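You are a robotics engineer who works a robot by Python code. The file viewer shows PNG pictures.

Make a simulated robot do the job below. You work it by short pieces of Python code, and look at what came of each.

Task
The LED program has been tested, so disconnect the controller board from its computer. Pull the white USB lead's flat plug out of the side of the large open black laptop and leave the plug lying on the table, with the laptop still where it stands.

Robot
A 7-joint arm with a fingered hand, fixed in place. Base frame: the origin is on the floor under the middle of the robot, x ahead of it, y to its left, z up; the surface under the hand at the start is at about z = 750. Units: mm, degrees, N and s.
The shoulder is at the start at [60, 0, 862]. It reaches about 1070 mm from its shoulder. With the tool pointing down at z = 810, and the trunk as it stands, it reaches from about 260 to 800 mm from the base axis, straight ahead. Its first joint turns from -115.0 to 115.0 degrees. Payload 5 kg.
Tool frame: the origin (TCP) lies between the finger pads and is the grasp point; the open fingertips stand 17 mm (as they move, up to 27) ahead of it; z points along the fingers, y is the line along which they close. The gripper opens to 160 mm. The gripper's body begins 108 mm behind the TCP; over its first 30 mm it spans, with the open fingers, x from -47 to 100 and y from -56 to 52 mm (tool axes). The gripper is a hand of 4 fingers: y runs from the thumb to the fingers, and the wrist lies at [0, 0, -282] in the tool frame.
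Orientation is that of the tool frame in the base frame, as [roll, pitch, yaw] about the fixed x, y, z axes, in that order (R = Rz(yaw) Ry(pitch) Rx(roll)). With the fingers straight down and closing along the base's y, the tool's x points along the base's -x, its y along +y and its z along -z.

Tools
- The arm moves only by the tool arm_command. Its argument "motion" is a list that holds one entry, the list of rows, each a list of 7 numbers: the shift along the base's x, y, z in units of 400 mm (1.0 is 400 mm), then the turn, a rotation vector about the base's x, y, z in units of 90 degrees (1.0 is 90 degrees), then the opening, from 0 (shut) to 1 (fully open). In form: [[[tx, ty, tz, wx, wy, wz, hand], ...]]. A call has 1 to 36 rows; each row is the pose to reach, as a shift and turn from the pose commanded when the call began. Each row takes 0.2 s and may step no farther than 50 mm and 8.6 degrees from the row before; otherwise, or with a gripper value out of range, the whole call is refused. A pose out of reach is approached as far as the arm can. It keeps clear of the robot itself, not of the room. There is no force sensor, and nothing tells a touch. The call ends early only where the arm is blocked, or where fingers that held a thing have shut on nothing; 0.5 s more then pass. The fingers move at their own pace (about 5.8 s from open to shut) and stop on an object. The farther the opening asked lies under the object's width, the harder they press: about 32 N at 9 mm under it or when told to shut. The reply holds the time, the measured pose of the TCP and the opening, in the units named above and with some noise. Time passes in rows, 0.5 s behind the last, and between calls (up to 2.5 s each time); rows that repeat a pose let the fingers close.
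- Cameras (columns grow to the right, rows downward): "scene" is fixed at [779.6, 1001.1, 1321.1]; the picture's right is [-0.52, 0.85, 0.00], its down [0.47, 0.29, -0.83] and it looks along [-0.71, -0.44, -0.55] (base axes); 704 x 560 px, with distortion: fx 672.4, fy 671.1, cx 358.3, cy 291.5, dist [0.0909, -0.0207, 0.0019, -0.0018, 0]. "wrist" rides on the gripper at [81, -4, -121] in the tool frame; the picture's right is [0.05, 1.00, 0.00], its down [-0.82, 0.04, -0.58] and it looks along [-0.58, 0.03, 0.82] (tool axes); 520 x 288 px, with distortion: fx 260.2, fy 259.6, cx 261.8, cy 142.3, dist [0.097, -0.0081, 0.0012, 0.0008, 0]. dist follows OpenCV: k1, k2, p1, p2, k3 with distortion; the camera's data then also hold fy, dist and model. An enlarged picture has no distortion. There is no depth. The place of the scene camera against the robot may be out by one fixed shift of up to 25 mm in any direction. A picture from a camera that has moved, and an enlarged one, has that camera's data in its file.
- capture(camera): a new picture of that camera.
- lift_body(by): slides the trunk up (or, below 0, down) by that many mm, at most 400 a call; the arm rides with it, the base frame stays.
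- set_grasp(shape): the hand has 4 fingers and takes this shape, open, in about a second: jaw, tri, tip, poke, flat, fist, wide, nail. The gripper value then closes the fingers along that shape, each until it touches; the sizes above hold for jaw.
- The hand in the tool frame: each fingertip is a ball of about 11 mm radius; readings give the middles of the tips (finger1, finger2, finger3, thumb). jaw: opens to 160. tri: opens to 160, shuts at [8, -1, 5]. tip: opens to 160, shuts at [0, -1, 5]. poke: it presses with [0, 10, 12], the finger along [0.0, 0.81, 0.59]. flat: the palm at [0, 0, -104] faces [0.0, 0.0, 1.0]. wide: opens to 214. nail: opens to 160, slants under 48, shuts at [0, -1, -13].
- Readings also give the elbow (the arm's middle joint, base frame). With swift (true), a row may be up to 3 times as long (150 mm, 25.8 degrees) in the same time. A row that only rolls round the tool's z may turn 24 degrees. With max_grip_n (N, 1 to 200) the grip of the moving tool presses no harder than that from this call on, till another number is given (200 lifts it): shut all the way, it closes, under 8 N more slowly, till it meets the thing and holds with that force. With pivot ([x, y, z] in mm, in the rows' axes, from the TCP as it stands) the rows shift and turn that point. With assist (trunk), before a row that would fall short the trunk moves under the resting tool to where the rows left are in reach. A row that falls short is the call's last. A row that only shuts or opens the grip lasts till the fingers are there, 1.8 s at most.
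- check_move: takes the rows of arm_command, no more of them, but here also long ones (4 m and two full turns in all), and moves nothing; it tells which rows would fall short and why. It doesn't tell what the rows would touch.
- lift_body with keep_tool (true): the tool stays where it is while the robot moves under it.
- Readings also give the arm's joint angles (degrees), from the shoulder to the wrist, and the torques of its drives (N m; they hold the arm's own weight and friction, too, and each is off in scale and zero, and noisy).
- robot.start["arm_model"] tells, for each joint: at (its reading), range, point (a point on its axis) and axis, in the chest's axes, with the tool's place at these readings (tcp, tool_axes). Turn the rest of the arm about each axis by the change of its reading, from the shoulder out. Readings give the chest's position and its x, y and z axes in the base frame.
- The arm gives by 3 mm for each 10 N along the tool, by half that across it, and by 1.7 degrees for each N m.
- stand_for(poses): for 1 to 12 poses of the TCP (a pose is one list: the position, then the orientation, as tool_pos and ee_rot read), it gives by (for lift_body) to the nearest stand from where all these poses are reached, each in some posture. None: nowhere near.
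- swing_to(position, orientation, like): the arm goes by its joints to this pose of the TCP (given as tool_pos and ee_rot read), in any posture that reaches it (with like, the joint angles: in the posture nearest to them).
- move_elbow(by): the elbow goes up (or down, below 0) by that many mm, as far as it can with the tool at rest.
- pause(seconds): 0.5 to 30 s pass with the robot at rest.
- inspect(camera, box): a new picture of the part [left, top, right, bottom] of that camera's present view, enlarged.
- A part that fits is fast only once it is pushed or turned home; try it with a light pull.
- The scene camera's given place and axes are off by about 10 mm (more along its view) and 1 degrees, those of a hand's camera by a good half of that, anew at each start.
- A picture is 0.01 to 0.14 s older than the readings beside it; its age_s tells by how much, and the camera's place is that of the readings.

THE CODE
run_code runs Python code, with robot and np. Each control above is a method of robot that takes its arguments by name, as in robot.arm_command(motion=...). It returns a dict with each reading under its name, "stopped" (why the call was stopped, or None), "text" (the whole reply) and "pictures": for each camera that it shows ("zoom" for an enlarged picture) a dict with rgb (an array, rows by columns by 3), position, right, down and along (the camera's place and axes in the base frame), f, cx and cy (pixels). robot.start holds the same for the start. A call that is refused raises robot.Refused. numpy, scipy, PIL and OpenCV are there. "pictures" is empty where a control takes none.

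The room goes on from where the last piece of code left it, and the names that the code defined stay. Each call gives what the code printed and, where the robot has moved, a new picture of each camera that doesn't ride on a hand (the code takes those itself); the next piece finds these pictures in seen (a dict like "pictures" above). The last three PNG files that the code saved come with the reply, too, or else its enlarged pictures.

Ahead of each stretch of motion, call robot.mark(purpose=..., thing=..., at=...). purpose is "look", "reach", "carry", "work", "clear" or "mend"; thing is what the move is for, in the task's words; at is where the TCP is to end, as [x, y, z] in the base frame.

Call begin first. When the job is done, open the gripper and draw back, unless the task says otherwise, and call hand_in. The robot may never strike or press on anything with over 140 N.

Request:
begin()

```text
The code runs in /workdir/runs/start0.
clock: 0.0
tool_pos: [436.1, 453.9, 1003.8]
ee_rot: [-180.0, 0.1, 179.9]
finger_gap: 159.8
shape: jaw
fingertips: [[30.3, 90.2, 6.6], [-0.3, 89.4, 7.2], [-30.4, 89.6, 7.0], [0.4, -92.4, 3.5]]
joint angles: [-38.7, 26.8, 20.3, 56.3, -50.9, 121.5, -76.2]
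joint torques: [-1.29, -23.82, 2.72, -16.06, 0.29, -0.45, 0.19]
elbow: [215.0, 141.6, 1191.6]
trunk travel left (down, up): [-471.0, 519.0]
chest position: [0.9, 1.1, 861.7]
chest axes: [[1.0, 0.0, 0.0], [0.0, 1.0, -0.0002], [0.0, 0.0002, 1.0]]
at 0 s; pictures: scene
```

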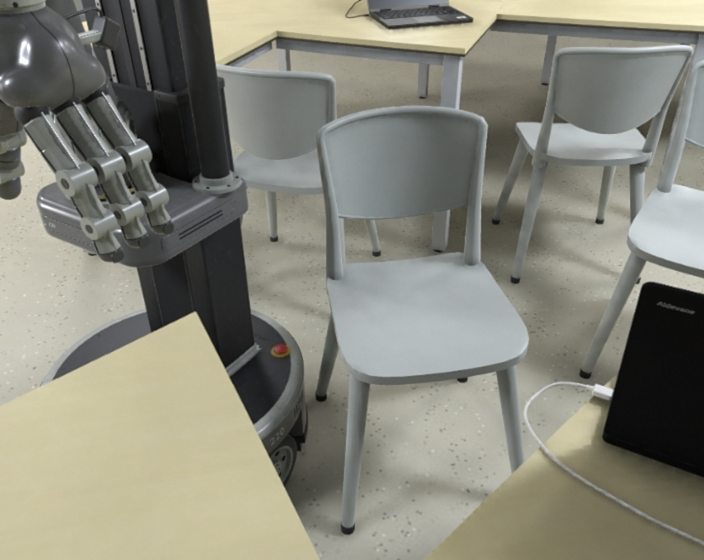

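```python
from PIL import Image
import json
print({k:v for k,v in robot.start.items() if k not in ('pictures',)})
s=robot.capture(camera='scene'); w=robot.capture(camera='wrist')
for r in (s,w):
    for k,p in r['pictures'].items():
        print(k,{a:b for a,b in p.items() if a!='rgb'})
Image.fromarray(w['pictures']['wrist']['rgb']).resize((1040,576)).save('w0.png')
z=robot.inspect(camera='scene',box=[544,340,664,436])
Image.fromarray(z['pictures']['zoom']['rgb']).save('z0.png')
print({a:b for a,b in z['pictures']['zoom'].items() if a!='rgb'})
z2=robot.inspect(camera='scene',box=[404,260,704,560])
Image.fromarray(z2['pictures']['zoom']['rgb']).save('z1.png')
```

```text
{'stopped': None, 'text': 'clock: 0.0\ntool_pos: [436.1, 453.9, 1003.8]\nee_rot: [-180.0, 0.1, 179.9]\nfinger_gap: 159.8\nshape: jaw\nfingertips: [[30.3, 90.2, 6.6], [-0.3, 89.4, 7.2], [-30.4, 89.6, 7.0], [0.4, -92.4, 3.5]]\njoint angles: [-38.7, 26.8, 20.3, 56.3, -50.9, 121.5, -76.2]\njoint torques: [-1.29, -23.82, 2.72, -16.06, 0.29, -0.45, 0.19]\nelbow: [215.0, 141.6, 1191.6]\ntrunk travel left (down, up): [-471.0, 519.0]\nchest position: [0.9, 1.1, 861.7]\nchest axes: [[1.0, 0.0, 0.0], [0.0, 1.0, -0.0002], [0.0, 0.0002, 1.0]]', 'clock': 0.0, 'tool_pos': [436.1, 453.9, 1003.8], 'ee_rot': [-180.0, 0.1, 179.9], 'finger_gap': 159.8, 'shape': 'jaw', 'fingertips': [[30.3, 90.2, 6.6], [-0.3, 89.4, 7.2], [-30.4, 89.6, 7.0], [0.4, -92.4, 3.5]], 'joint angles': [-38.7, 26.8, 20.3, 56.3, -50.9, 121.5, -76.2], 'joint torques': [-1.29, -23.82, 2.72, -16.06, 0.29, -0.45, 0.19], 'elbow': [215.0, 141.6, 1191.6], 'trunk travel left (down, up)': [-471.0, 519.0], 'chest position': [0.9, 1.1, 861.7], 'chest axes': [[1.0, 0.0, 0.0], [0.0, 1.0, -0.0002], [0.0, 0.0002, 1.0]], 'arm_model': {'at': [-38.67, 26.84, 20.26, 56.34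, -50.87, 121.54, -76.19], 'range': [[-112.0, 112.0], [-18.0, 155.0], [-147.0, 147.0], [2.0, 147.0], [-164.0, 164.0], [-164.0, 164.0], [-172.0, 172.0]], 'point': [[60.0, -0.2, -99.9], [60.0, -0.2, 0.1], [100.9, 32.5, 103.6], [213.6, 140.3, 328.6], [286.0, 234.9, 385.1], [435.4, 453.2, 423.1], [435.4, 453.2, 353.1]], 'axis': [[0.0, 0.0002, -1.0], [-0.6249, 0.7807, 0.0001], [0.3524, 0.2819, 0.8924], [-0.8274, 0.5394, 0.1564], [0.5592, 0.8167, 0.1423], [-0.2067, 0.841, -0.5], [0.0, 0.0003, -1.0]], 'slides': [False, False, False, False, False, False, False], 'tcp': [435.5, 453.3, 141.4], 'tool_axes': [[-1.0, 0.0, 0.0], [0.0, 1.0, 0.0003], [0.0, 0.0003, -1.0]]}}
scene {'position': array([ 779.6, 1001.1, 1321.1]), 'right': array([-0.5226,  0.8526,  0.    ]), 'down': array([ 0.4721,  0.2894, -0.8327]), 'along': array([-0.7099, -0.4352, -0.5537]), 'f': 672.4, 'cx': 358.3, 'cy': 291.5, 'fy': 671.1, 'dist': array([ 0.0909, -0.0207,  0.0019, -0.0018,  0.    ]), 'model': 'radial', 'age_s': 0.092}
wrist {'position': array([ 353.8,  450.9, 1124.4]), 'right': array([-5.130e-02,  9.987e-01, -8.000e-04]), 'down': array([0.815 , 0.0423, 0.5778]), 'along': array([ 0.577 ,  0.0291, -0.8162]), 'f': 260.2, 'cx': 261.8, 'cy': 142.3, 'fy': 259.6, 'dist': array([ 0.097 , -0.0081,  0.0012,  0.0008,  0.    ]), 'model': 'radial', 'age_s': 0.112}
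{'position': array([ 779.6, 1001.1, 1321.1]), 'right': array([-0.5226,  0.8526,  0.    ]), 'down': array([ 0.4721,  0.2894, -0.8327]), 'along': array([-0.7099, -0.4352, -0.5537]), 'f': 3961.5, 'cx': -1076.5, 'cy': -280.3, 'age_s': 0.092}
at 0 s; pictures: w0.png, z0.png, z1.png
```

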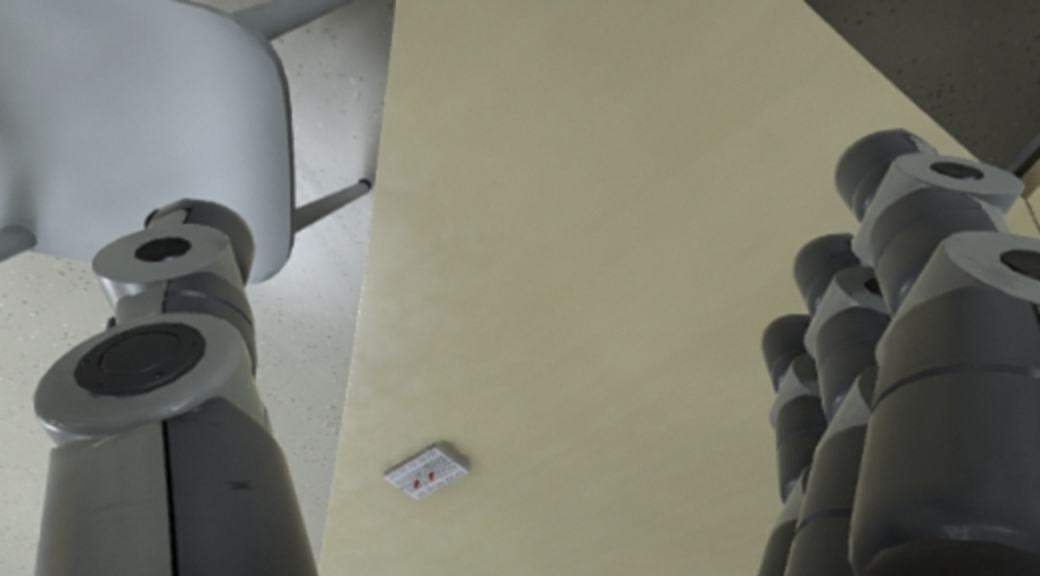

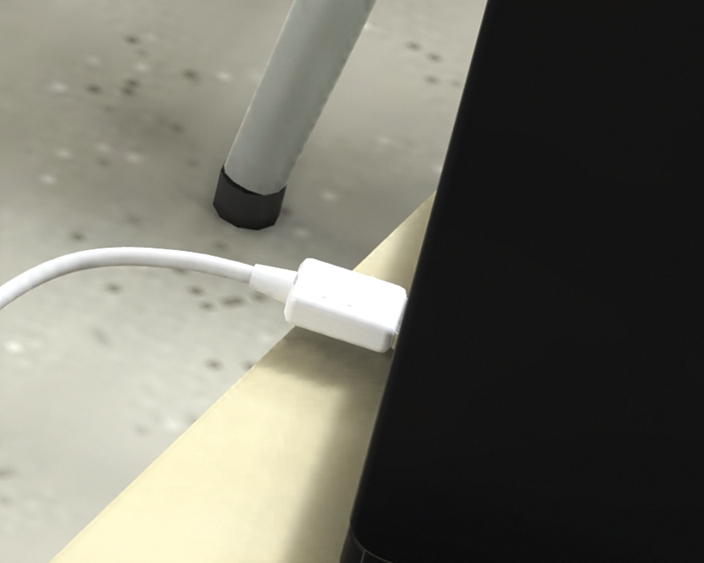

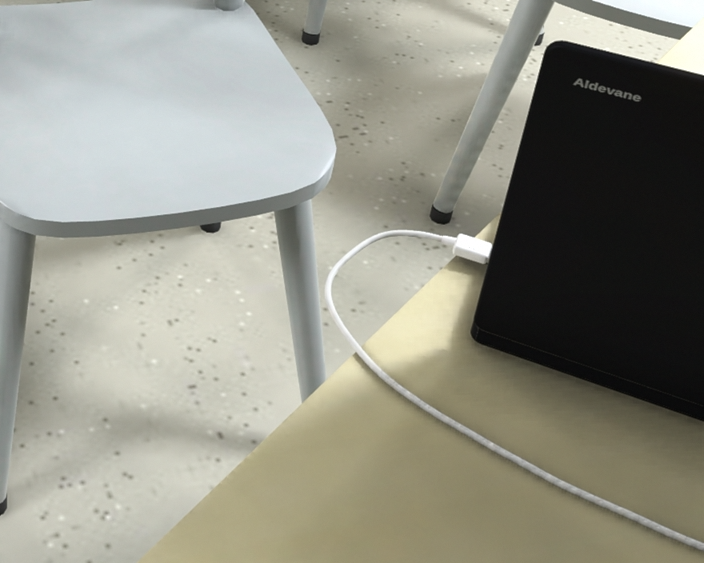

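```python
import cv2
from scipy.spatial.transform import Rotation as Rot
np.set_printoptions(precision=2,suppress=True)
def ray(p,u,v):
    if 'dist' in p and p['dist'] is not None:
        K=np.array([[p['f'],0,p['cx']],[0,p.get('fy',p['f']),p['cy']],[0,0,1.]])
        x,y=cv2.undistortPoints(np.array([[[u,v]]],float),K,np.array(p['dist'],float))[0,0]
    else:
        x,y=(u-p['cx'])/p['f'],(v-p['cy'])/p['f']
    d=np.array(p['right'])*x+np.array(p['down'])*y+np.array(p['along'])
    return np.array(p['position'],float),d/np.linalg.norm(d)
def atz(p,u,v,z):
    o,d=ray(p,u,v); return o+d*(z-o[2])/d[2]
def proj(p,X):
    X=np.atleast_2d(np.array(X,float))-p['position']
    c=np.stack([X@p['right'],X@p['down'],X@p['along']],1)
    K=np.array([[p['f'],0,p['cx']],[0,p.get('fy',p['f']),p['cy']],[0,0,1.]])
    d=np.array(p.get('dist',np.zeros(5)),float)
    return cv2.projectPoints(c,np.zeros(3),np.zeros(3),K,d)[0][:,0]
S0=s['pictures']['scene'];W0=w['pictures']['wrist'];Z0=z['pictures']['zoom'];Z1=z2['pictures']['zoom']
for n,uv in dict(a=(305,259),b=(406,289),c=(391,331),d=(292,298),boot=(252,274)).items(): print(n,atz(Z0,*uv,765))
print('edge',atz(Z0,436,190,750),atz(Z0,50,562,750),atz(S0,428,558,750),atz(Z1,700,25,750))
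print('laptop back',atz(Z1,474,342,750),atz(Z1,703,420,750))
print('lid top',[atz(Z1,550,42,zz) for zz in (900,950,1000)])
print('cable',[atz(Z1,*uv,753) for uv in [(400,232),(328,290),(360,352),(490,445),(700,546)]])
print('other table',atz(S0,196,312,750),atz(S0,0,405,750),atz(S0,318,558,750))
print('wrist',[atz(W0,*uv,750) for uv in [(197,0),(160,287),(403,0),(500,85),(213,235)]])
print(proj(S0,[[436,454,1004],[436,544,997]]))
```

```text
a [ 89.43 919.01 765.  ]
b [ 87.85 939.54 765.  ]
c [102.49 940.2  765.  ]
d [103.05 920.05 765.  ]
boot [ 99.96 910.84 765.  ]
edge [ 32.74 935.18 750.  ] [187.1  898.55 750.  ] [403.52 848.55 750.  ] [-299.6  1017.13  750.  ]
laptop back [164.79 951.49 750.  ] [ 157.46 1078.13  750.  ]
lid top [array([ 52.63, 937.95, 900.  ]), array([138.95, 945.45, 950.  ]), array([ 225.27,  952.94, 1000.  ])]
cable [array([ 93.35, 883.08, 753.  ]), array([171.27, 861.24, 753.  ]), array([211.78, 895.85, 753.  ]), array([241.26, 979.86, 753.  ]), array([ 250.27, 1087.82,  753.  ])]
other table [216.96 378.71 750.  ] [480.35 314.89 750.  ] [458.23 759.31 750.  ]
wrist [array([405.65, 372.58, 750.  ]), array([1116.62,  211.48,  750.  ]), array([395.42, 625.9 , 750.  ]), array([499.53, 800.1 , 750.  ]), array([886.91, 365.04, 750.  ])]
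[[ 59.31 233.04]
 [128.52 264.8 ]]
at 0 s; pictures: none, as the robot has not moved
```

```python
from scipy.spatial.transform import Slerp
def Rtool(tilt,yaw):
    t=np.radians(tilt)
    zt=np.array([0,np.sin(t),-np.cos(t)]); xt=np.array([0,np.cos(t),np.sin(t)]); yt=np.cross(zt,xt)
    return Rot.from_euler('z',yaw,degrees=True)*Rot.from_matrix(np.stack([xt,yt,zt],1))
cmd=dict(p=np.array(robot.start['tool_pos'],float),R=Rot.from_euler('xyz',robot.start['ee_rot'],degrees=True),g=1.0)
def rows_for(poses):
    out=[]
    for p,R,g in poses:
        out.append([*((np.array(p)-cmd['p'])/400),*((R*cmd['R'].inv()).as_rotvec(degrees=True)/90),g])
    return [[[float(a) for a in r] for r in out]]
def seg(p0,R0,p1,R1,g,n,ease=True):
    sl=Slerp([0,1],Rot.concatenate([R0,R1])); out=[]
    for i in range(1,n+1):
        t=i/n
        if ease: t=0.5*t+0.5*(3*t*t-2*t**3)
        out.append((np.array(p0)*(1-t)+np.array(p1)*t,sl(min(t,1)),g))
    return out
def go(poses,**kw):
    r=robot.arm_command(motion=rows_for(poses),**kw)
    cmd.update(p=np.array(poses[-1][0],float),R=poses[-1][1],g=poses[-1][2])
    print(r['text']); print('stopped',r['stopped'])
    return r
P1=np.array([104,850,870.]);R1=Rtool(45,4)
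path=seg(cmd['p'],cmd['R'],P1,R1,0.3,18)
print(robot.check_move(motion=rows_for(path+seg(P1,R1,[96,928,763],R1,0.3,6)))['text'])
e=lambda R:list(R.as_euler('xyz',degrees=True))
print(robot.stand_for(poses=[[96,928,763]+e(R1),[300,940,763]+e(Rtool(50,-10))]))
print('chair back',[atz(S0,400,108,zz) for zz in (780,820)],[atz(S0,430,330,450)])
```

```text
every row is in reach
fingertips at the last pose, as now bent (base frame): [[183.0, 960.0, 779.0], [185.0, 939.0, 758.0], [186.0, 918.0, 737.0], [3.0, 924.0, 760.0]]
{'stopped': None, 'text': 'by: None', 'by': None, 'pictures': {}}
chair back [array([-660.27,  238.3 ,  780.  ]), array([-553.83,  294.69,  820.  ])] [array([-290.15,  526.3 ,  450.  ])]
at 0 s; pictures: scene
```

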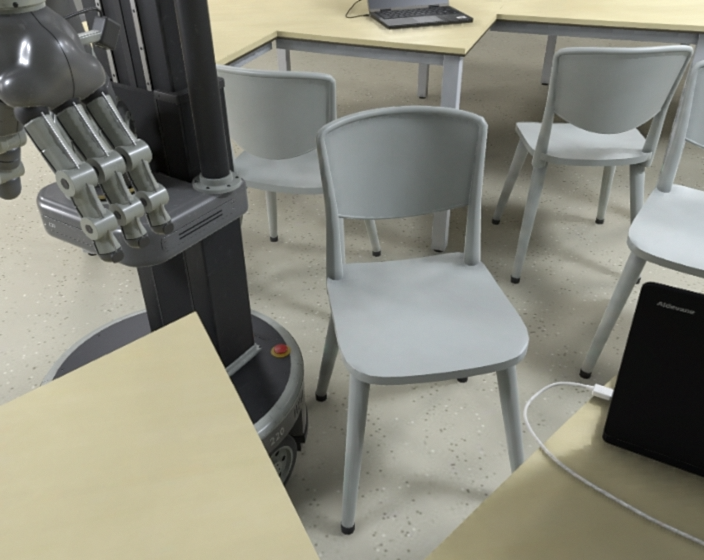

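```python
robot.mark(purpose='reach',thing="white USB lead's flat plug",at=[96,928,763])
r=robot.set_grasp(shape='tip'); print(r['text'])
w=robot.capture(camera='wrist')
Image.fromarray(w['pictures']['wrist']['rgb']).resize((1040,576)).save('w0.png')
```

```text
clock: 0.9
tool_pos: [436.1, 454.0, 1003.8]
ee_rot: [-180.0, 0.1, 179.9]
finger_gap: 159.8
shape: tip
fingertips: [[29.8, 123.9, -14.6], [-0.3, 89.4, 7.2], [-29.6, 125.0, -14.2], [-0.1, -93.0, 4.1]]
joint angles: [-38.7, 26.8, 20.3, 56.3, -50.9, 121.5, -76.2]
joint torques: [-1.06, -24.02, 2.68, -15.49, 0.35, -0.45, 0.19]
elbow: [215.0, 141.6, 1191.6]
trunk travel left (down, up): [-471.0, 519.0]
chest position: [0.9, 1.1, 861.7]
chest axes: [[1.0, 0.0, -0.0001], [0.0, 1.0, -0.0002], [0.0001, 0.0002, 1.0]]
at 1 s; pictures: scene, w0.png
```

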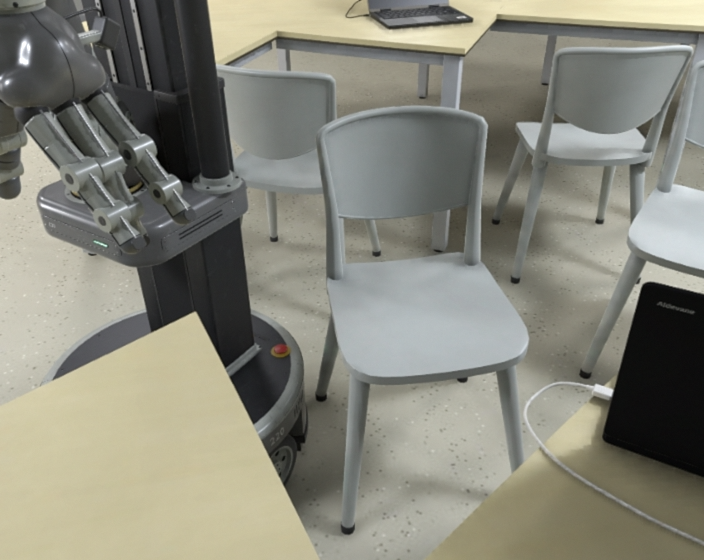

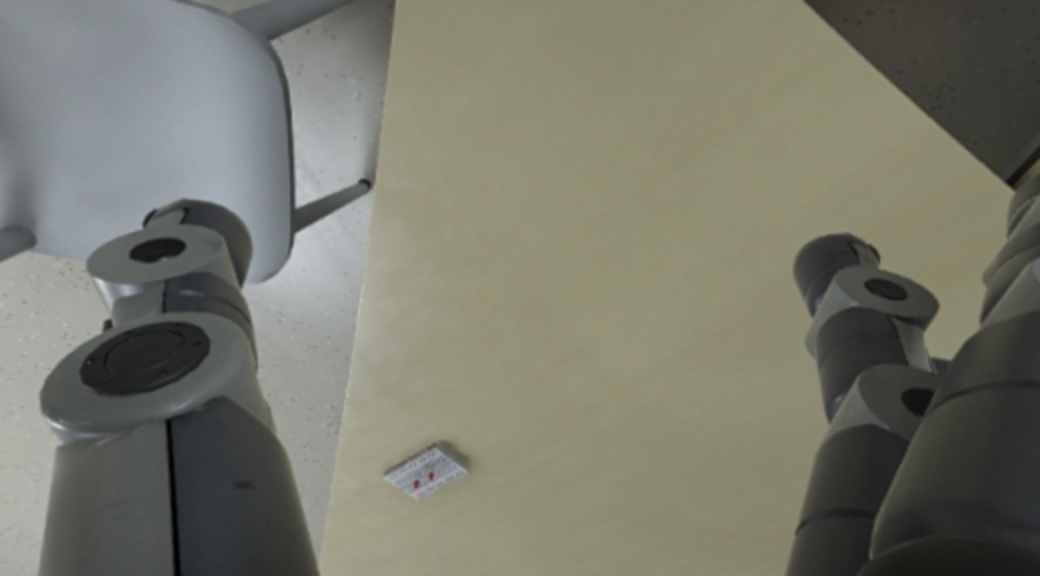

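```python
P1=np.array([185,830,880.]);R1=Rtool(40,3)
path=seg(cmd['p'],cmd['R'],P1,R1,0.27,18)
print(robot.check_move(motion=rows_for(path+seg(P1,R1,[96,928,763],R1,0.27,6)))['text'])
robot.mark(purpose='reach',thing="white USB lead's flat plug",at=[96,928,765])
r=go(path)
w=robot.capture(camera='wrist');W1=w['pictures']['wrist'];print(w['text'])
Image.fromarray(W1['rgb']).resize((1560,864),Image.LANCZOS).save('w1.png')
```

```text
every row is in reach
fingertips at the last pose, as now bent (base frame): [[218.0, 948.0, 793.0], [185.0, 937.0, 757.0], [221.0, 902.0, 754.0], [2.0, 925.0, 760.0]]
clock: 5.0
tool_pos: [186.4, 828.6, 879.1]
ee_rot: [-179.9, -40.2, 93.1]
finger_gap: 43.3
shape: tip
fingertips: [[30.2, 124.6, -14.5], [0.2, 31.7, 5.9], [-30.4, 125.0, -14.7], [0.2, -34.0, 5.0]]
joint angles: [-71.4, 38.5, 11.9, 64.6, -7.8, 44.7, 61.1]
joint torques: [-0.96, -29.21, 2.87, -17.8, 0.37, -1.73, 0.11]
elbow: [138.9, 257.2, 1137.9]
joints allow a turn about the tool's z of: [140.0, -260.0]
trunk travel left (down, up): [-471.0, 519.0]
chest position: [1.0, 1.1, 861.7]
chest axes: [[1.0, -0.0001, 0.0], [0.0001, 1.0, -0.0002], [0.0, 0.0002, 1.0]]
stopped None
taken
at 5 s; pictures: scene, w1.png
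```

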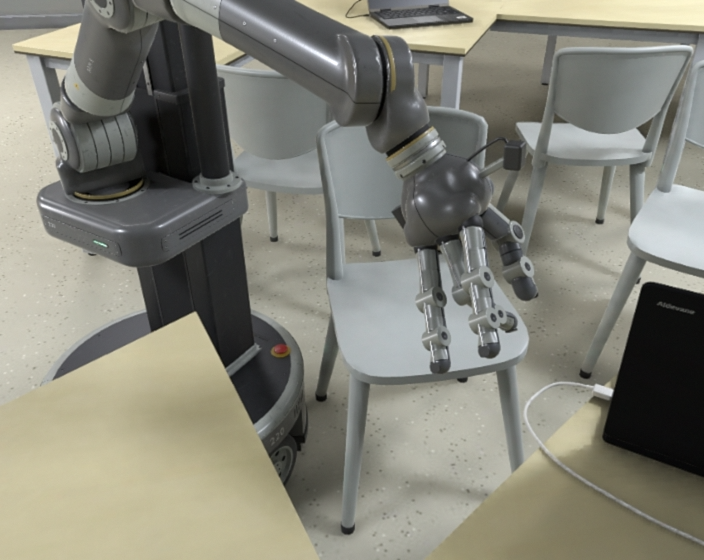

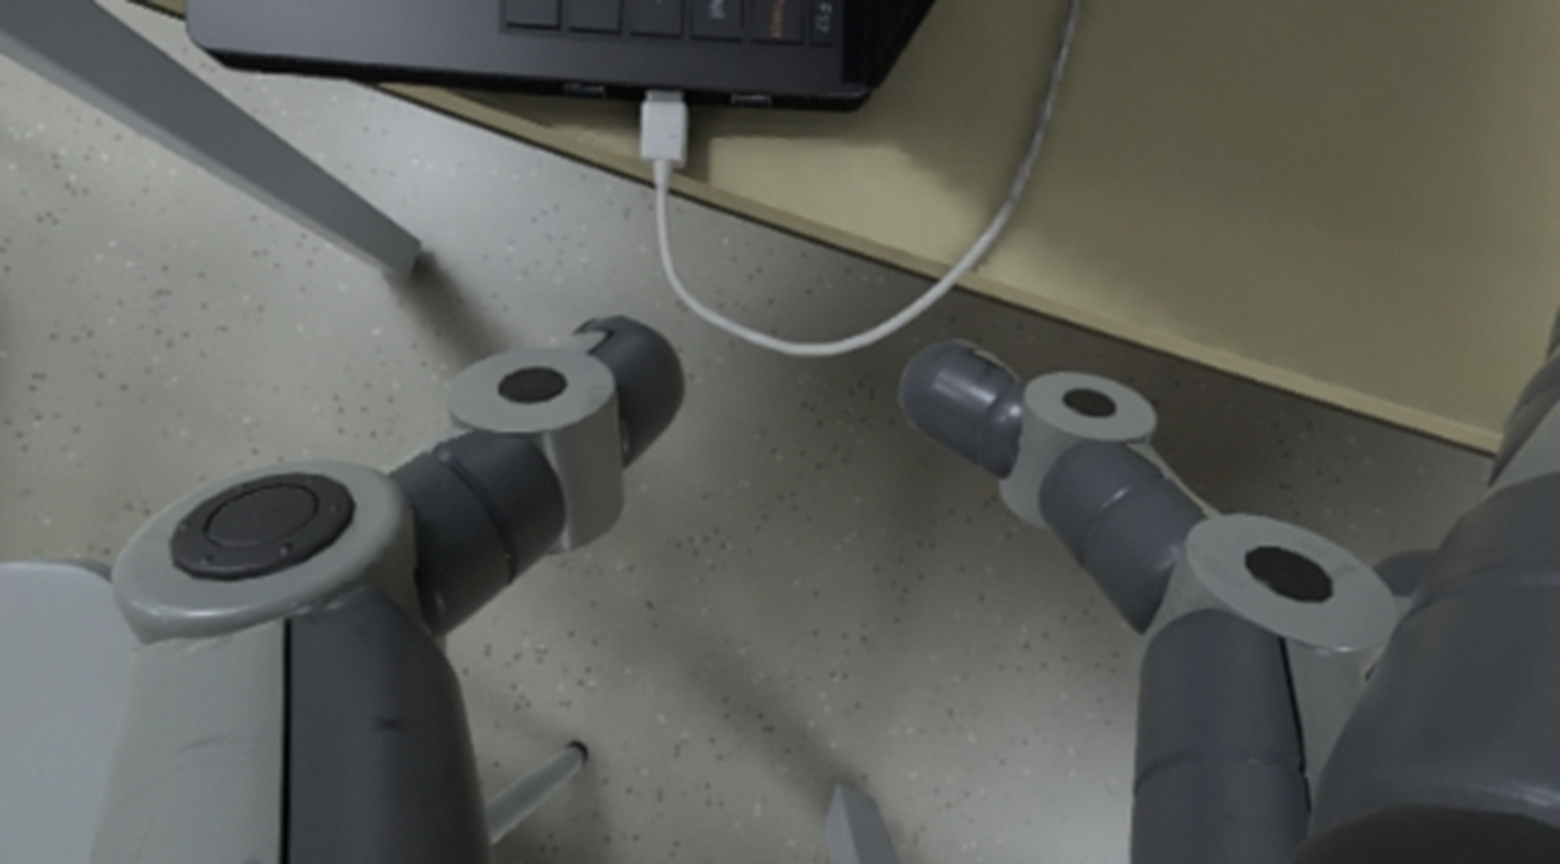

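```python
r1=r
ZW1=robot.inspect(camera='wrist',box=[172,10,272,80])['pictures']['zoom'];Image.fromarray(ZW1['rgb']).save('a.png')
ZS1=robot.inspect(camera='scene',box=[410,250,570,390])['pictures']['zoom'];Image.fromarray(ZS1['rgb']).save('b.png')
def tri(*rs):
    A=np.zeros((3,3));b=np.zeros(3)
    for o,d in rs:
        M=np.eye(3)-np.outer(d,d);A+=M;b+=M@o
    X=np.linalg.solve(A,b)
    return X,[round(float(np.linalg.norm(np.cross(X-o,d))),1) for o,d in rs]
u3=lambda u,v:((u+.5)/3-.5,(v+.5)/3-.5)
print({a:b for a,b in W1.items() if a!='rgb'})
print('plug top centre',tri(ray(W1,*u3(664,127)),ray(Z0,349,294)))
print('boot end',tri(ray(W1,*u3(662,184)),ray(Z0,252,274)))
print('laptop corner',tri(ray(W1,*u3(862,108)),ray(Z1,474,342)))
def tipsw(r):
    R=Rot.from_euler('xyz',r['ee_rot'],degrees=True);return R.apply(r['fingertips'])+r['tool_pos']
T=tipsw(r1);print(T);print(proj(ZS1,T));print((proj(W1,T)+.5)*3-.5)
print(ZW1['rgb'].shape,ZS1['rgb'].shape)
```

```text
{'position': array([ 182. ,  813.4, 1025.8]), 'right': array([0.99, 0.1 , 0.03]), 'down': array([ 0.1 , -0.99, -0.09]), 'along': array([ 0.02,  0.09, -1.  ]), 'f': 260.2, 'cx': 261.8, 'cy': 142.3, 'fy': 259.6, 'dist': array([ 0.1 , -0.01,  0.  ,  0.  ,  0.  ]), 'model': 'radial', 'age_s': 0.097}
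plug top centre (array([138.24, 928.36, 793.97]), [7.1, 7.1])
boot end (array([139.71, 910.53, 792.78]), [6.4, 6.4])
laptop corner (array([199.88, 948.92, 777.61]), [6.3, 6.3])
[[310.09 849.17 909.5 ]
 [217.83 834.3  874.68]
 [313.   802.84 870.54]
 [152.26 830.1  875.46]]
[[324.82 499.8 ]
 [395.21 386.57]
 [128.78 562.8 ]
 [467.82 257.05]]
[[1679.98  338.16]
 [ 954.25  405.9 ]
 [1445.42  621.94]
 [ 615.42  393.36]]
(289, 520, 3) (563, 704, 3)
at 5 s; pictures: a.png, b.png
```

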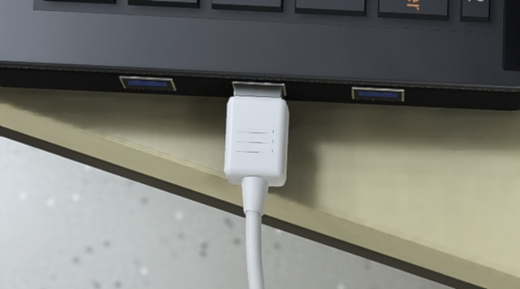

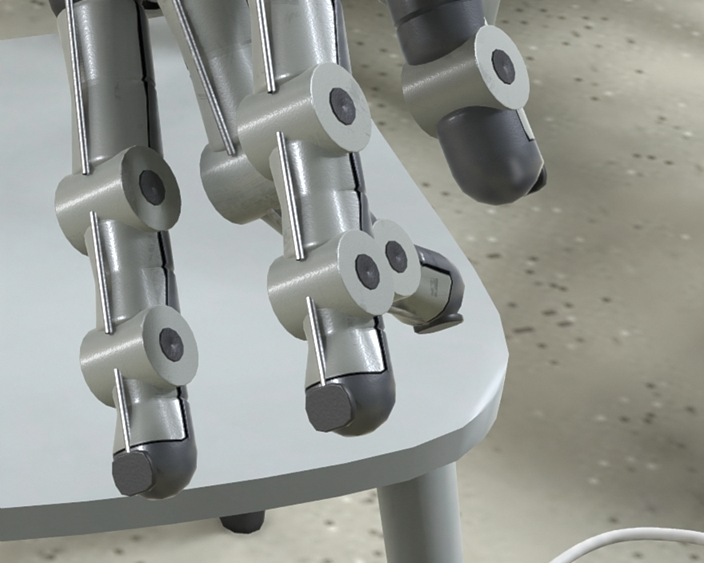

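```python
def crop(p,box,k,name,pts=None):
    im=Image.fromarray(p['rgb']).crop(box).resize(((box[2]-box[0])*k,(box[3]-box[1])*k),Image.BICUBIC)
    a=np.array(im)
    if pts is not None:
        for (u,v,rad) in pts:
            c=(int((u+.5-box[0])*k),int((v+.5-box[1])*k));cv2.circle(a,c,int(rad*k),(255,0,0),1);cv2.circle(a,c,1,(255,0,0),1)
    Image.fromarray(a).save(name)
def circ(p,X,rad=11):
    X=np.atleast_2d(X);uv=proj(p,X);d=(X-p['position'])@p['along']
    return [(u,v,rad*p['f']/dd) for (u,v),dd in zip(uv,d)]
def corr(p,x):
    q=dict(p);R=Rot.from_rotvec(x[3:6],degrees=True)
    q['position']=np.array(p['position'])+x[:3]
    for k in('right','down','along'):q[k]=R.apply(p[k])
    return q
from scipy.optimize import least_squares
obs=np.array([[351,391],[427,288],[155,456],[499,166]])
f=lambda x:np.r_[((proj(corr(ZS1,x),T)-obs)/3).ravel(),x[:3]/15,x[3:]/0.7]
xs=least_squares(f,np.zeros(6)).x;print(xs,f(xs))
T0=tipsw(robot.start)
crop(S0,(0,130,200,290),5,'a.png',circ(corr(S0,xs),T0))
crop(ZS1,(50,80,600,540),2,'b.png',circ(corr(ZS1,xs),T))
crop(W1,(160,80,380,190),6,'c.png',circ(W1,T))
```

```text
[  9.46   7.1  -17.46   0.21  -0.44   0.82] [ 0.48 -0.24 -0.78  0.35  0.2   0.35  0.02 -0.41  0.63  0.47 -1.16  0.3
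 -0.62  1.17]
at 5 s; pictures: a.png, b.png, c.png
```

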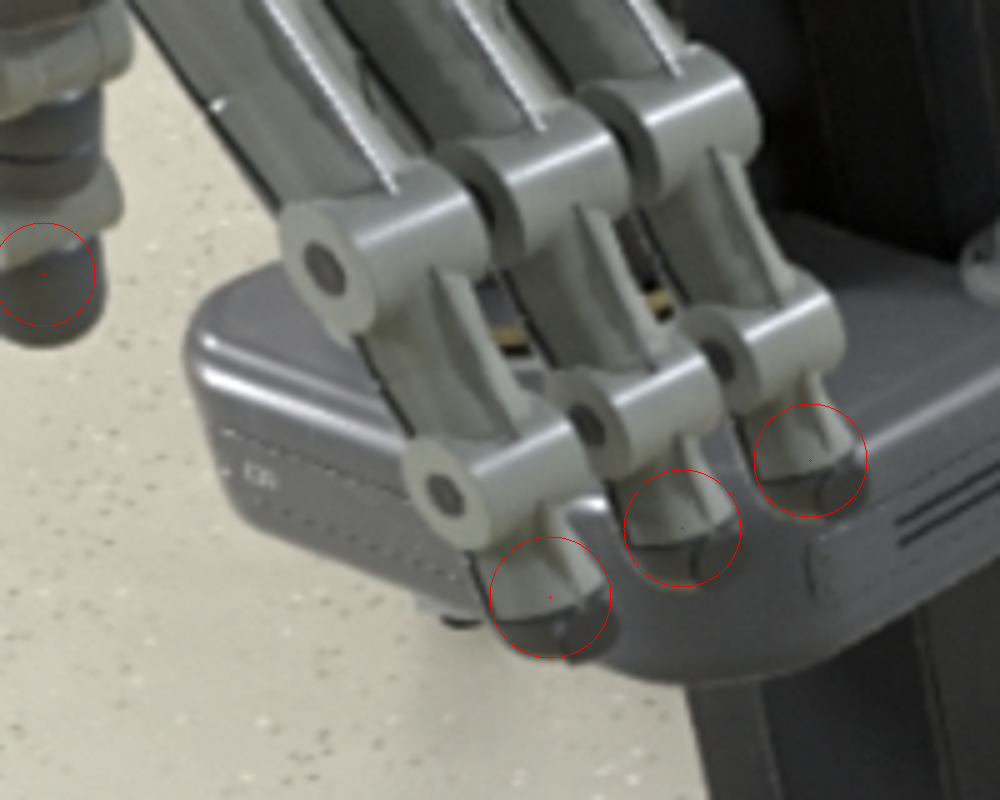

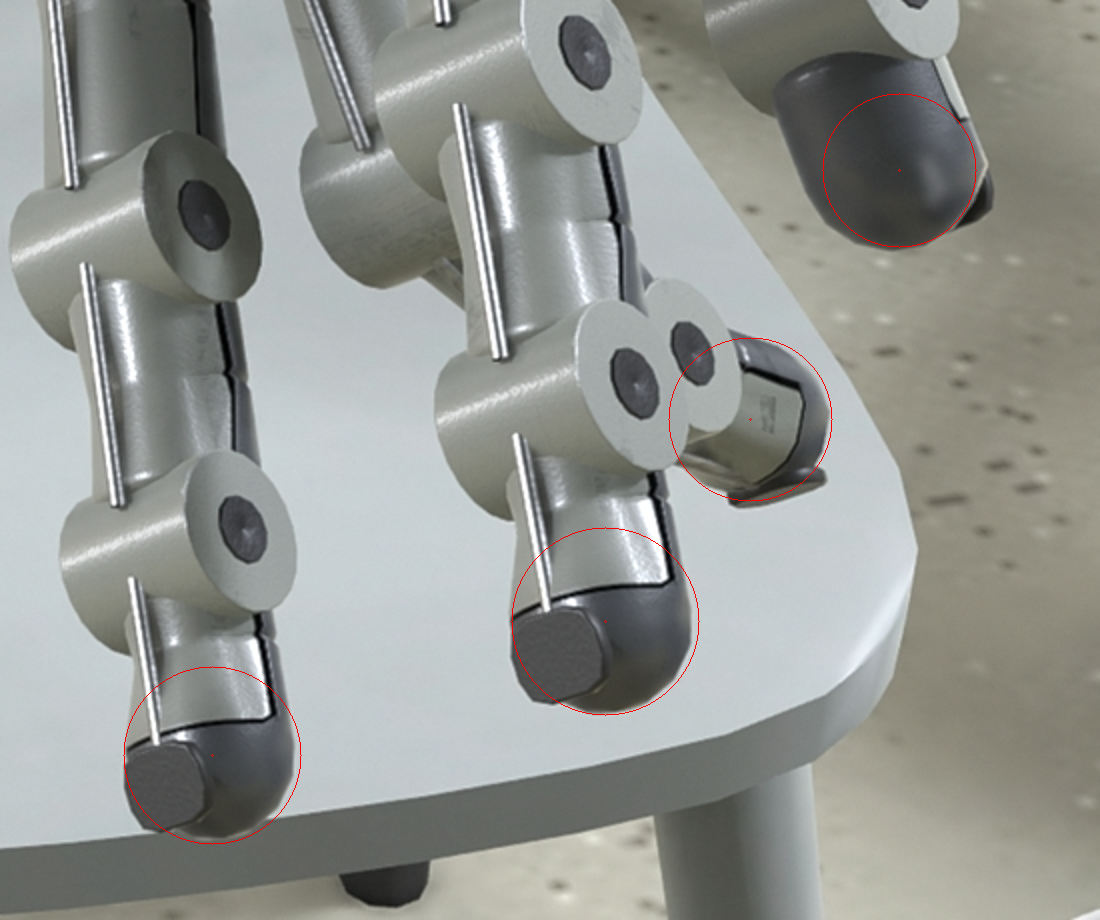

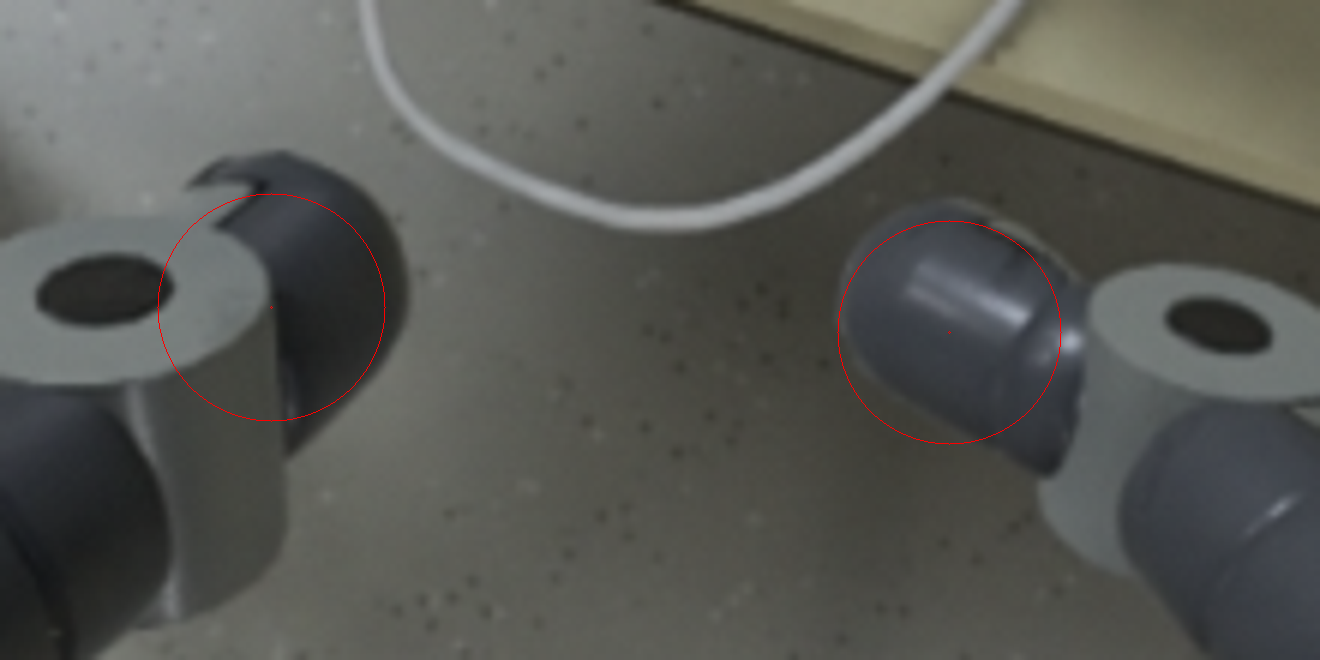

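```python
def Rof(r):return Rot.from_euler('xyz',r['ee_rot'],degrees=True)
def wc(p,Rt,x): # wrist correction given in tool axes
    return corr(p,np.r_[Rt.apply(x[:3]),Rt.apply(x[3:])])
sobs=[(ZS1,T,np.array([[351.2,391.2],[426.7,288.7],[154.7,457.2],[496.2,161.2]]),3.),
      (S0,T0,np.array([[810,464],[681,531],[549,600],[46,290]])/5+[-.5,129.5],1.)]
wobs=[(W1,Rof(r1),T[[1,3]],np.array([[317.5,130.5],[206.2,126.2]]),0.8)]
feats={'top':[('s',Z0,None,(351,293),4),('w',ZW1,Rof(r1),(255,137),2)],
       'boot':[('s',Z0,None,(252,274),2),('w',ZW1,Rof(r1),(253,210),2)],
       'corner':[('s',Z1,None,(474,342),4),('w',W1,Rof(r1),u3(862,108),2)]}
def rays_of(L,x):return [ray(corr(p,x[:6]) if k=='s' else wc(p,Rt,x[6:12]),*uv) for k,p,Rt,uv,sg in L]
def fit():
    names=list(feats)
    def f(x):
        o=[x[:3]/15,x[3:6]/0.7,x[6:9]/3.5,x[9:12]/0.5]
        for p,X,uv,sg in sobs:o.append(((proj(corr(p,x[:6]),X)-uv)/sg).ravel())
        for p,Rt,X,uv,sg in wobs:o.append(((proj(wc(p,Rt,x[6:12]),X)-uv)/sg).ravel())
        for i,n in enumerate(names):
            for k,p,Rt,uv,sg in feats[n]:
                q=corr(p,x[:6]) if k=='s' else wc(p,Rt,x[6:12])
                o.append(((proj(q,x[12+3*i:15+3*i])-uv)/sg).ravel())
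        return np.concatenate(o)
    x0=np.r_[xs,np.zeros(6)];x0=np.r_[x0,np.concatenate([tri(*rays_of(feats[n],x0))[0] for n in names])]
    s_=least_squares(f,x0);x=s_.x;C=np.sqrt(np.diag(np.linalg.inv(s_.jac.T@s_.jac)))
    print('scene',x[:6],'wrist',x[6:12]);print('res',s_.fun)
    for i,n in enumerate(names):print(n,x[12+3*i:15+3*i],C[12+3*i:15+3*i])
    return x
X=fit()
zt=X[14]
q=wc(ZW1,Rof(r1),X[6:12]);qw=wc(W1,Rof(r1),X[6:12])
print('plug corners',[atz(q,*uv,zt-1) for uv in [(228,96),(285,98),(282,178),(224,176)]])
print('ports',[atz(q,*uv,zt-2) for uv in [(120,76),(173,79),(351,87),(404,89)]])
a,b=atz(q,0,61,zt+3),atz(q,500,83,zt+3);print('side',a,b,np.degrees(np.arctan2(*(b-a)[1::-1])))
for zz in (745,750,755):
    print(zz,'edge w',[atz(qw,*u3(*uv),zz) for uv in [(410,85),(960,268),(1500,433)]],'edge s',[atz(corr(p,X[:6]),*uv,zz) for p,uv in [(Z0,(436,190)),(Z0,(50,562)),(S0,(428,558))]])
print('lid top',[atz(corr(Z1,X[:6]),548,45,zz) for zz in (900,950,1000)])
```

```text
scene [ 10.01   8.91 -18.25  -0.07  -0.43   0.76] wrist [-0.8  -0.27 -2.89  0.02 -0.16 -0.04]
res [ 0.67  0.59 -1.22 -0.1  -0.62  1.08 -0.23 -0.08 -0.82  0.05 -0.32 -0.09
  0.08 -0.83 -0.92 -0.21  0.21 -0.2   0.63  0.9  -0.18  0.44  0.18  0.61
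  0.26  0.65 -0.42 -1.13  0.14  0.01 -0.17  0.01 -0.81  0.31 -0.2  -0.48
  0.47 -0.15  0.22  0.55  0.   -0.    0.    0.  ]
top [135.99 931.86 762.28] [1.41 0.97 1.77]
boot [137.46 913.58 760.2 ] [1.35 0.83 1.6 ]
corner [204.57 954.01 750.51] [2.31 1.85 3.22]
plug corners [array([128.14, 941.84, 761.28]), array([142.28, 942.93, 761.28]), array([143.75, 922.33, 761.28]), array([129.46, 921.26, 761.28])]
ports [array([100.68, 944.46, 760.28]), array([113.84, 945.18, 760.28]), array([158.25, 948.16, 760.28]), array([171.55, 949.15, 760.28])]
side [ 72.81 942.44 765.28] [195.25 950.8  765.28] 3.9105176721968107
745 edge w [array([ 42.48, 944.7 , 745.  ]), array([246.7 , 900.57, 745.  ]), array([437.1 , 858.36, 745.  ])] edge s [array([ 72.23, 936.08, 745.  ]), array([220.81, 902.39, 745.  ]), array([430.16, 856.25, 745.  ])]
750 edge w [array([ 44.95, 942.33, 750.  ]), array([245.56, 898.99, 750.  ]), array([432.58, 857.52, 750.  ])] edge s [array([ 78.66, 936.74, 750.  ]), array([225.91, 903.36, 750.  ]), array([433.38, 857.62, 750.  ])]
755 edge w [array([ 47.41, 939.96, 755.  ]), array([244.41, 897.4 , 755.  ]), array([428.06, 856.68, 755.  ])] edge s [array([ 85.09, 937.4 , 755.  ]), array([231.  , 904.32, 755.  ]), array([436.6, 859. , 755. ])]
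lid top [array([110.69, 940.63, 900.  ]), array([194.95, 949.24, 950.  ]), array([ 279.22,  957.85, 1000.  ])]
at 5 s; pictures: none, as the robot has not moved
```

```python
def Rt3(tilt,yaw,roll):  # roll>0 raises the finger side
    return Rot.from_euler('z',yaw,degrees=True)*Rot.from_euler('y',-roll,degrees=True)*Rtool(tilt,0)
PIN=np.array([0,0,5.])
tcp=lambda pin,R:np.array(pin,float)-R.apply(PIN)
for t in (33,34,35,36,37,38):
    R=Rt3(t,1.5,1.5);G=tcp([136,930,759.5],R);H=tcp([137,918,795],R)
    print(t,robot.check_move(motion=rows_for(seg(cmd['p'],cmd['R'],H,R,.23,7)+seg(H,R,G,R,.23,5)))['text'])
print('cable',[atz(qw,*u3(*uv),zz) for uv,zz in [((668,270),757),((730,327),754),((815,349),752),((900,320),750),((970,260),749),((1020,185),749),((1055,85),749),((1075,0),749)]])
Rw=Rof(r1)
def intool(p,uv,xx,r):
    o,d=ray(p,*uv);o=Rof(r).inv().apply(o-r['tool_pos']);d=Rof(r).inv().apply(d);return o+d*(xx-o[0])/d[0]
print([intool(qw,u3(*uv),xx,r1) for uv,xx in [((1090,402),12),((1288,572),13),((532,384),14),((262,526),16)]])
```

```text
33 would fall short: row 11, 12 (row 11: the arm is stretched; short by 9.0 mm and 0.0 degrees; the last pose is in reach with the trunk moved by 50.0 mm; with assist the robot looks for a place from which the rows are in reach)
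fingertips at the last pose, as now bent (base frame): [[259.0, 947.0, 796.0], [167.0, 931.0, 759.0], [261.0, 897.0, 763.0], [101.0, 928.0, 759.0]]
34 every row is in reach
fingertips at the last pose, as now bent (base frame): [[259.0, 947.0, 796.0], [167.0, 931.0, 759.0], [261.0, 897.0, 762.0], [101.0, 928.0, 759.0]]
35 every row is in reach
fingertips at the last pose, as now bent (base frame): [[259.0, 946.0, 796.0], [167.0, 931.0, 759.0], [261.0, 897.0, 762.0], [101.0, 928.0, 759.0]]
36 every row is in reach
fingertips at the last pose, as now bent (base frame): [[259.0, 946.0, 796.0], [167.0, 931.0, 759.0], [261.0, 897.0, 761.0], [101.0, 928.0, 759.0]]
37 every row is in reach
fingertips at the last pose, as now bent (base frame): [[259.0, 945.0, 797.0], [167.0, 931.0, 759.0], [261.0, 897.0, 761.0], [101.0, 928.0, 759.0]]
38 every row is in reach
fingertips at the last pose, as now bent (base frame): [[259.0, 944.0, 797.0], [167.0, 931.0, 759.0], [261.0, 897.0, 760.0], [101.0, 928.0, 759.0]]
cable [array([141.73, 885.3 , 757.  ]), array([165.11, 868.11, 754.  ]), array([195.95, 863.74, 752.  ]), array([225.63, 877.79, 750.  ]), array([249.14, 902.61, 749.  ]), array([264.77, 932.02, 749.  ]), array([274.04, 970.08, 749.  ]), array([ 278.25, 1001.92,  749.  ])]
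[array([ 12.  ,  48.82, -13.94]), array([ 13.  ,  60.18, -52.82]), array([ 14.  , -42.36, -19.25]), array([ 16.  , -62.68, -55.06])]
at 5 s; pictures: scene
```

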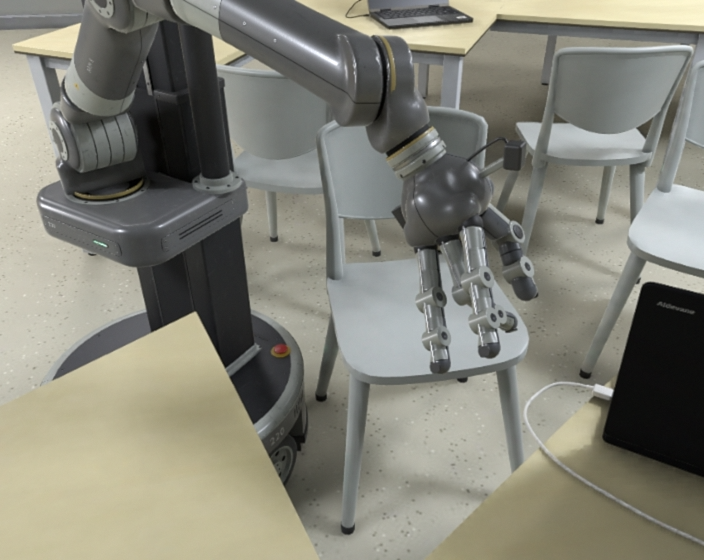

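```python
RG=Rt3(36,2,1.5);H=tcp([137,919,790],RG)
robot.mark(purpose='reach',thing="white USB lead's flat plug",at=[136,927,764])
r2=go(seg(cmd['p'],cmd['R'],H,RG,.21,8))
w=robot.capture(camera='wrist');W2=w['pictures']['wrist']
print({k:v for k,v in w.items() if k!='pictures'})
Image.fromarray(W2['rgb']).resize((1560,864),Image.LANCZOS).save('w1.png')
ZW2=robot.inspect(camera='wrist',box=[182,65,342,155])['pictures']['zoom'];Image.fromarray(ZW2['rgb']).resize((1040,578),Image.LANCZOS).save('a.png')
ZS2=robot.inspect(camera='scene',box=[530,320,650,416])['pictures']['zoom'];Image.fromarray(ZS2['rgb']).save('b.png')
print(W2['position'],ZW2['position'],W1['position'],ZW1['position'],ZW2['rgb'].shape)
```

```text
clock: 7.1
tool_pos: [137.1, 915.3, 793.0]
ee_rot: [177.8, -36.2, 93.6]
finger_gap: 33.1
shape: tip
fingertips: [[30.9, 124.3, -14.1], [0.2, 26.5, 5.6], [-30.5, 123.7, -13.9], [0.3, -29.8, 4.1]]
joint angles: [-82.8, 61.3, 4.6, 33.4, -15.9, 57.6, 65.8]
joint torques: [-0.88, -33.99, 2.32, -18.4, 0.33, -1.71, 0.17]
elbow: [100.3, 356.3, 1011.1]
joints allow a turn about the tool's z of: [110.0, -250.0]
trunk travel left (down, up): [-471.0, 519.0]
chest position: [0.9, 1.1, 861.8]
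chest axes: [[1.0, 0.0, 0.0], [0.0, 1.0, -0.0002], [0.0, 0.0002, 1.0]]
stopped None
{'stopped': None, 'text': 'taken', 'taken': ''}
[127.3 910.3 938.9] [127.3 910.3 938.9] [ 182.   813.4 1025.8] [ 182.   813.4 1025.8] (289, 520, 3)
at 7 s; pictures: scene, w1.png, a.png, b.png
```

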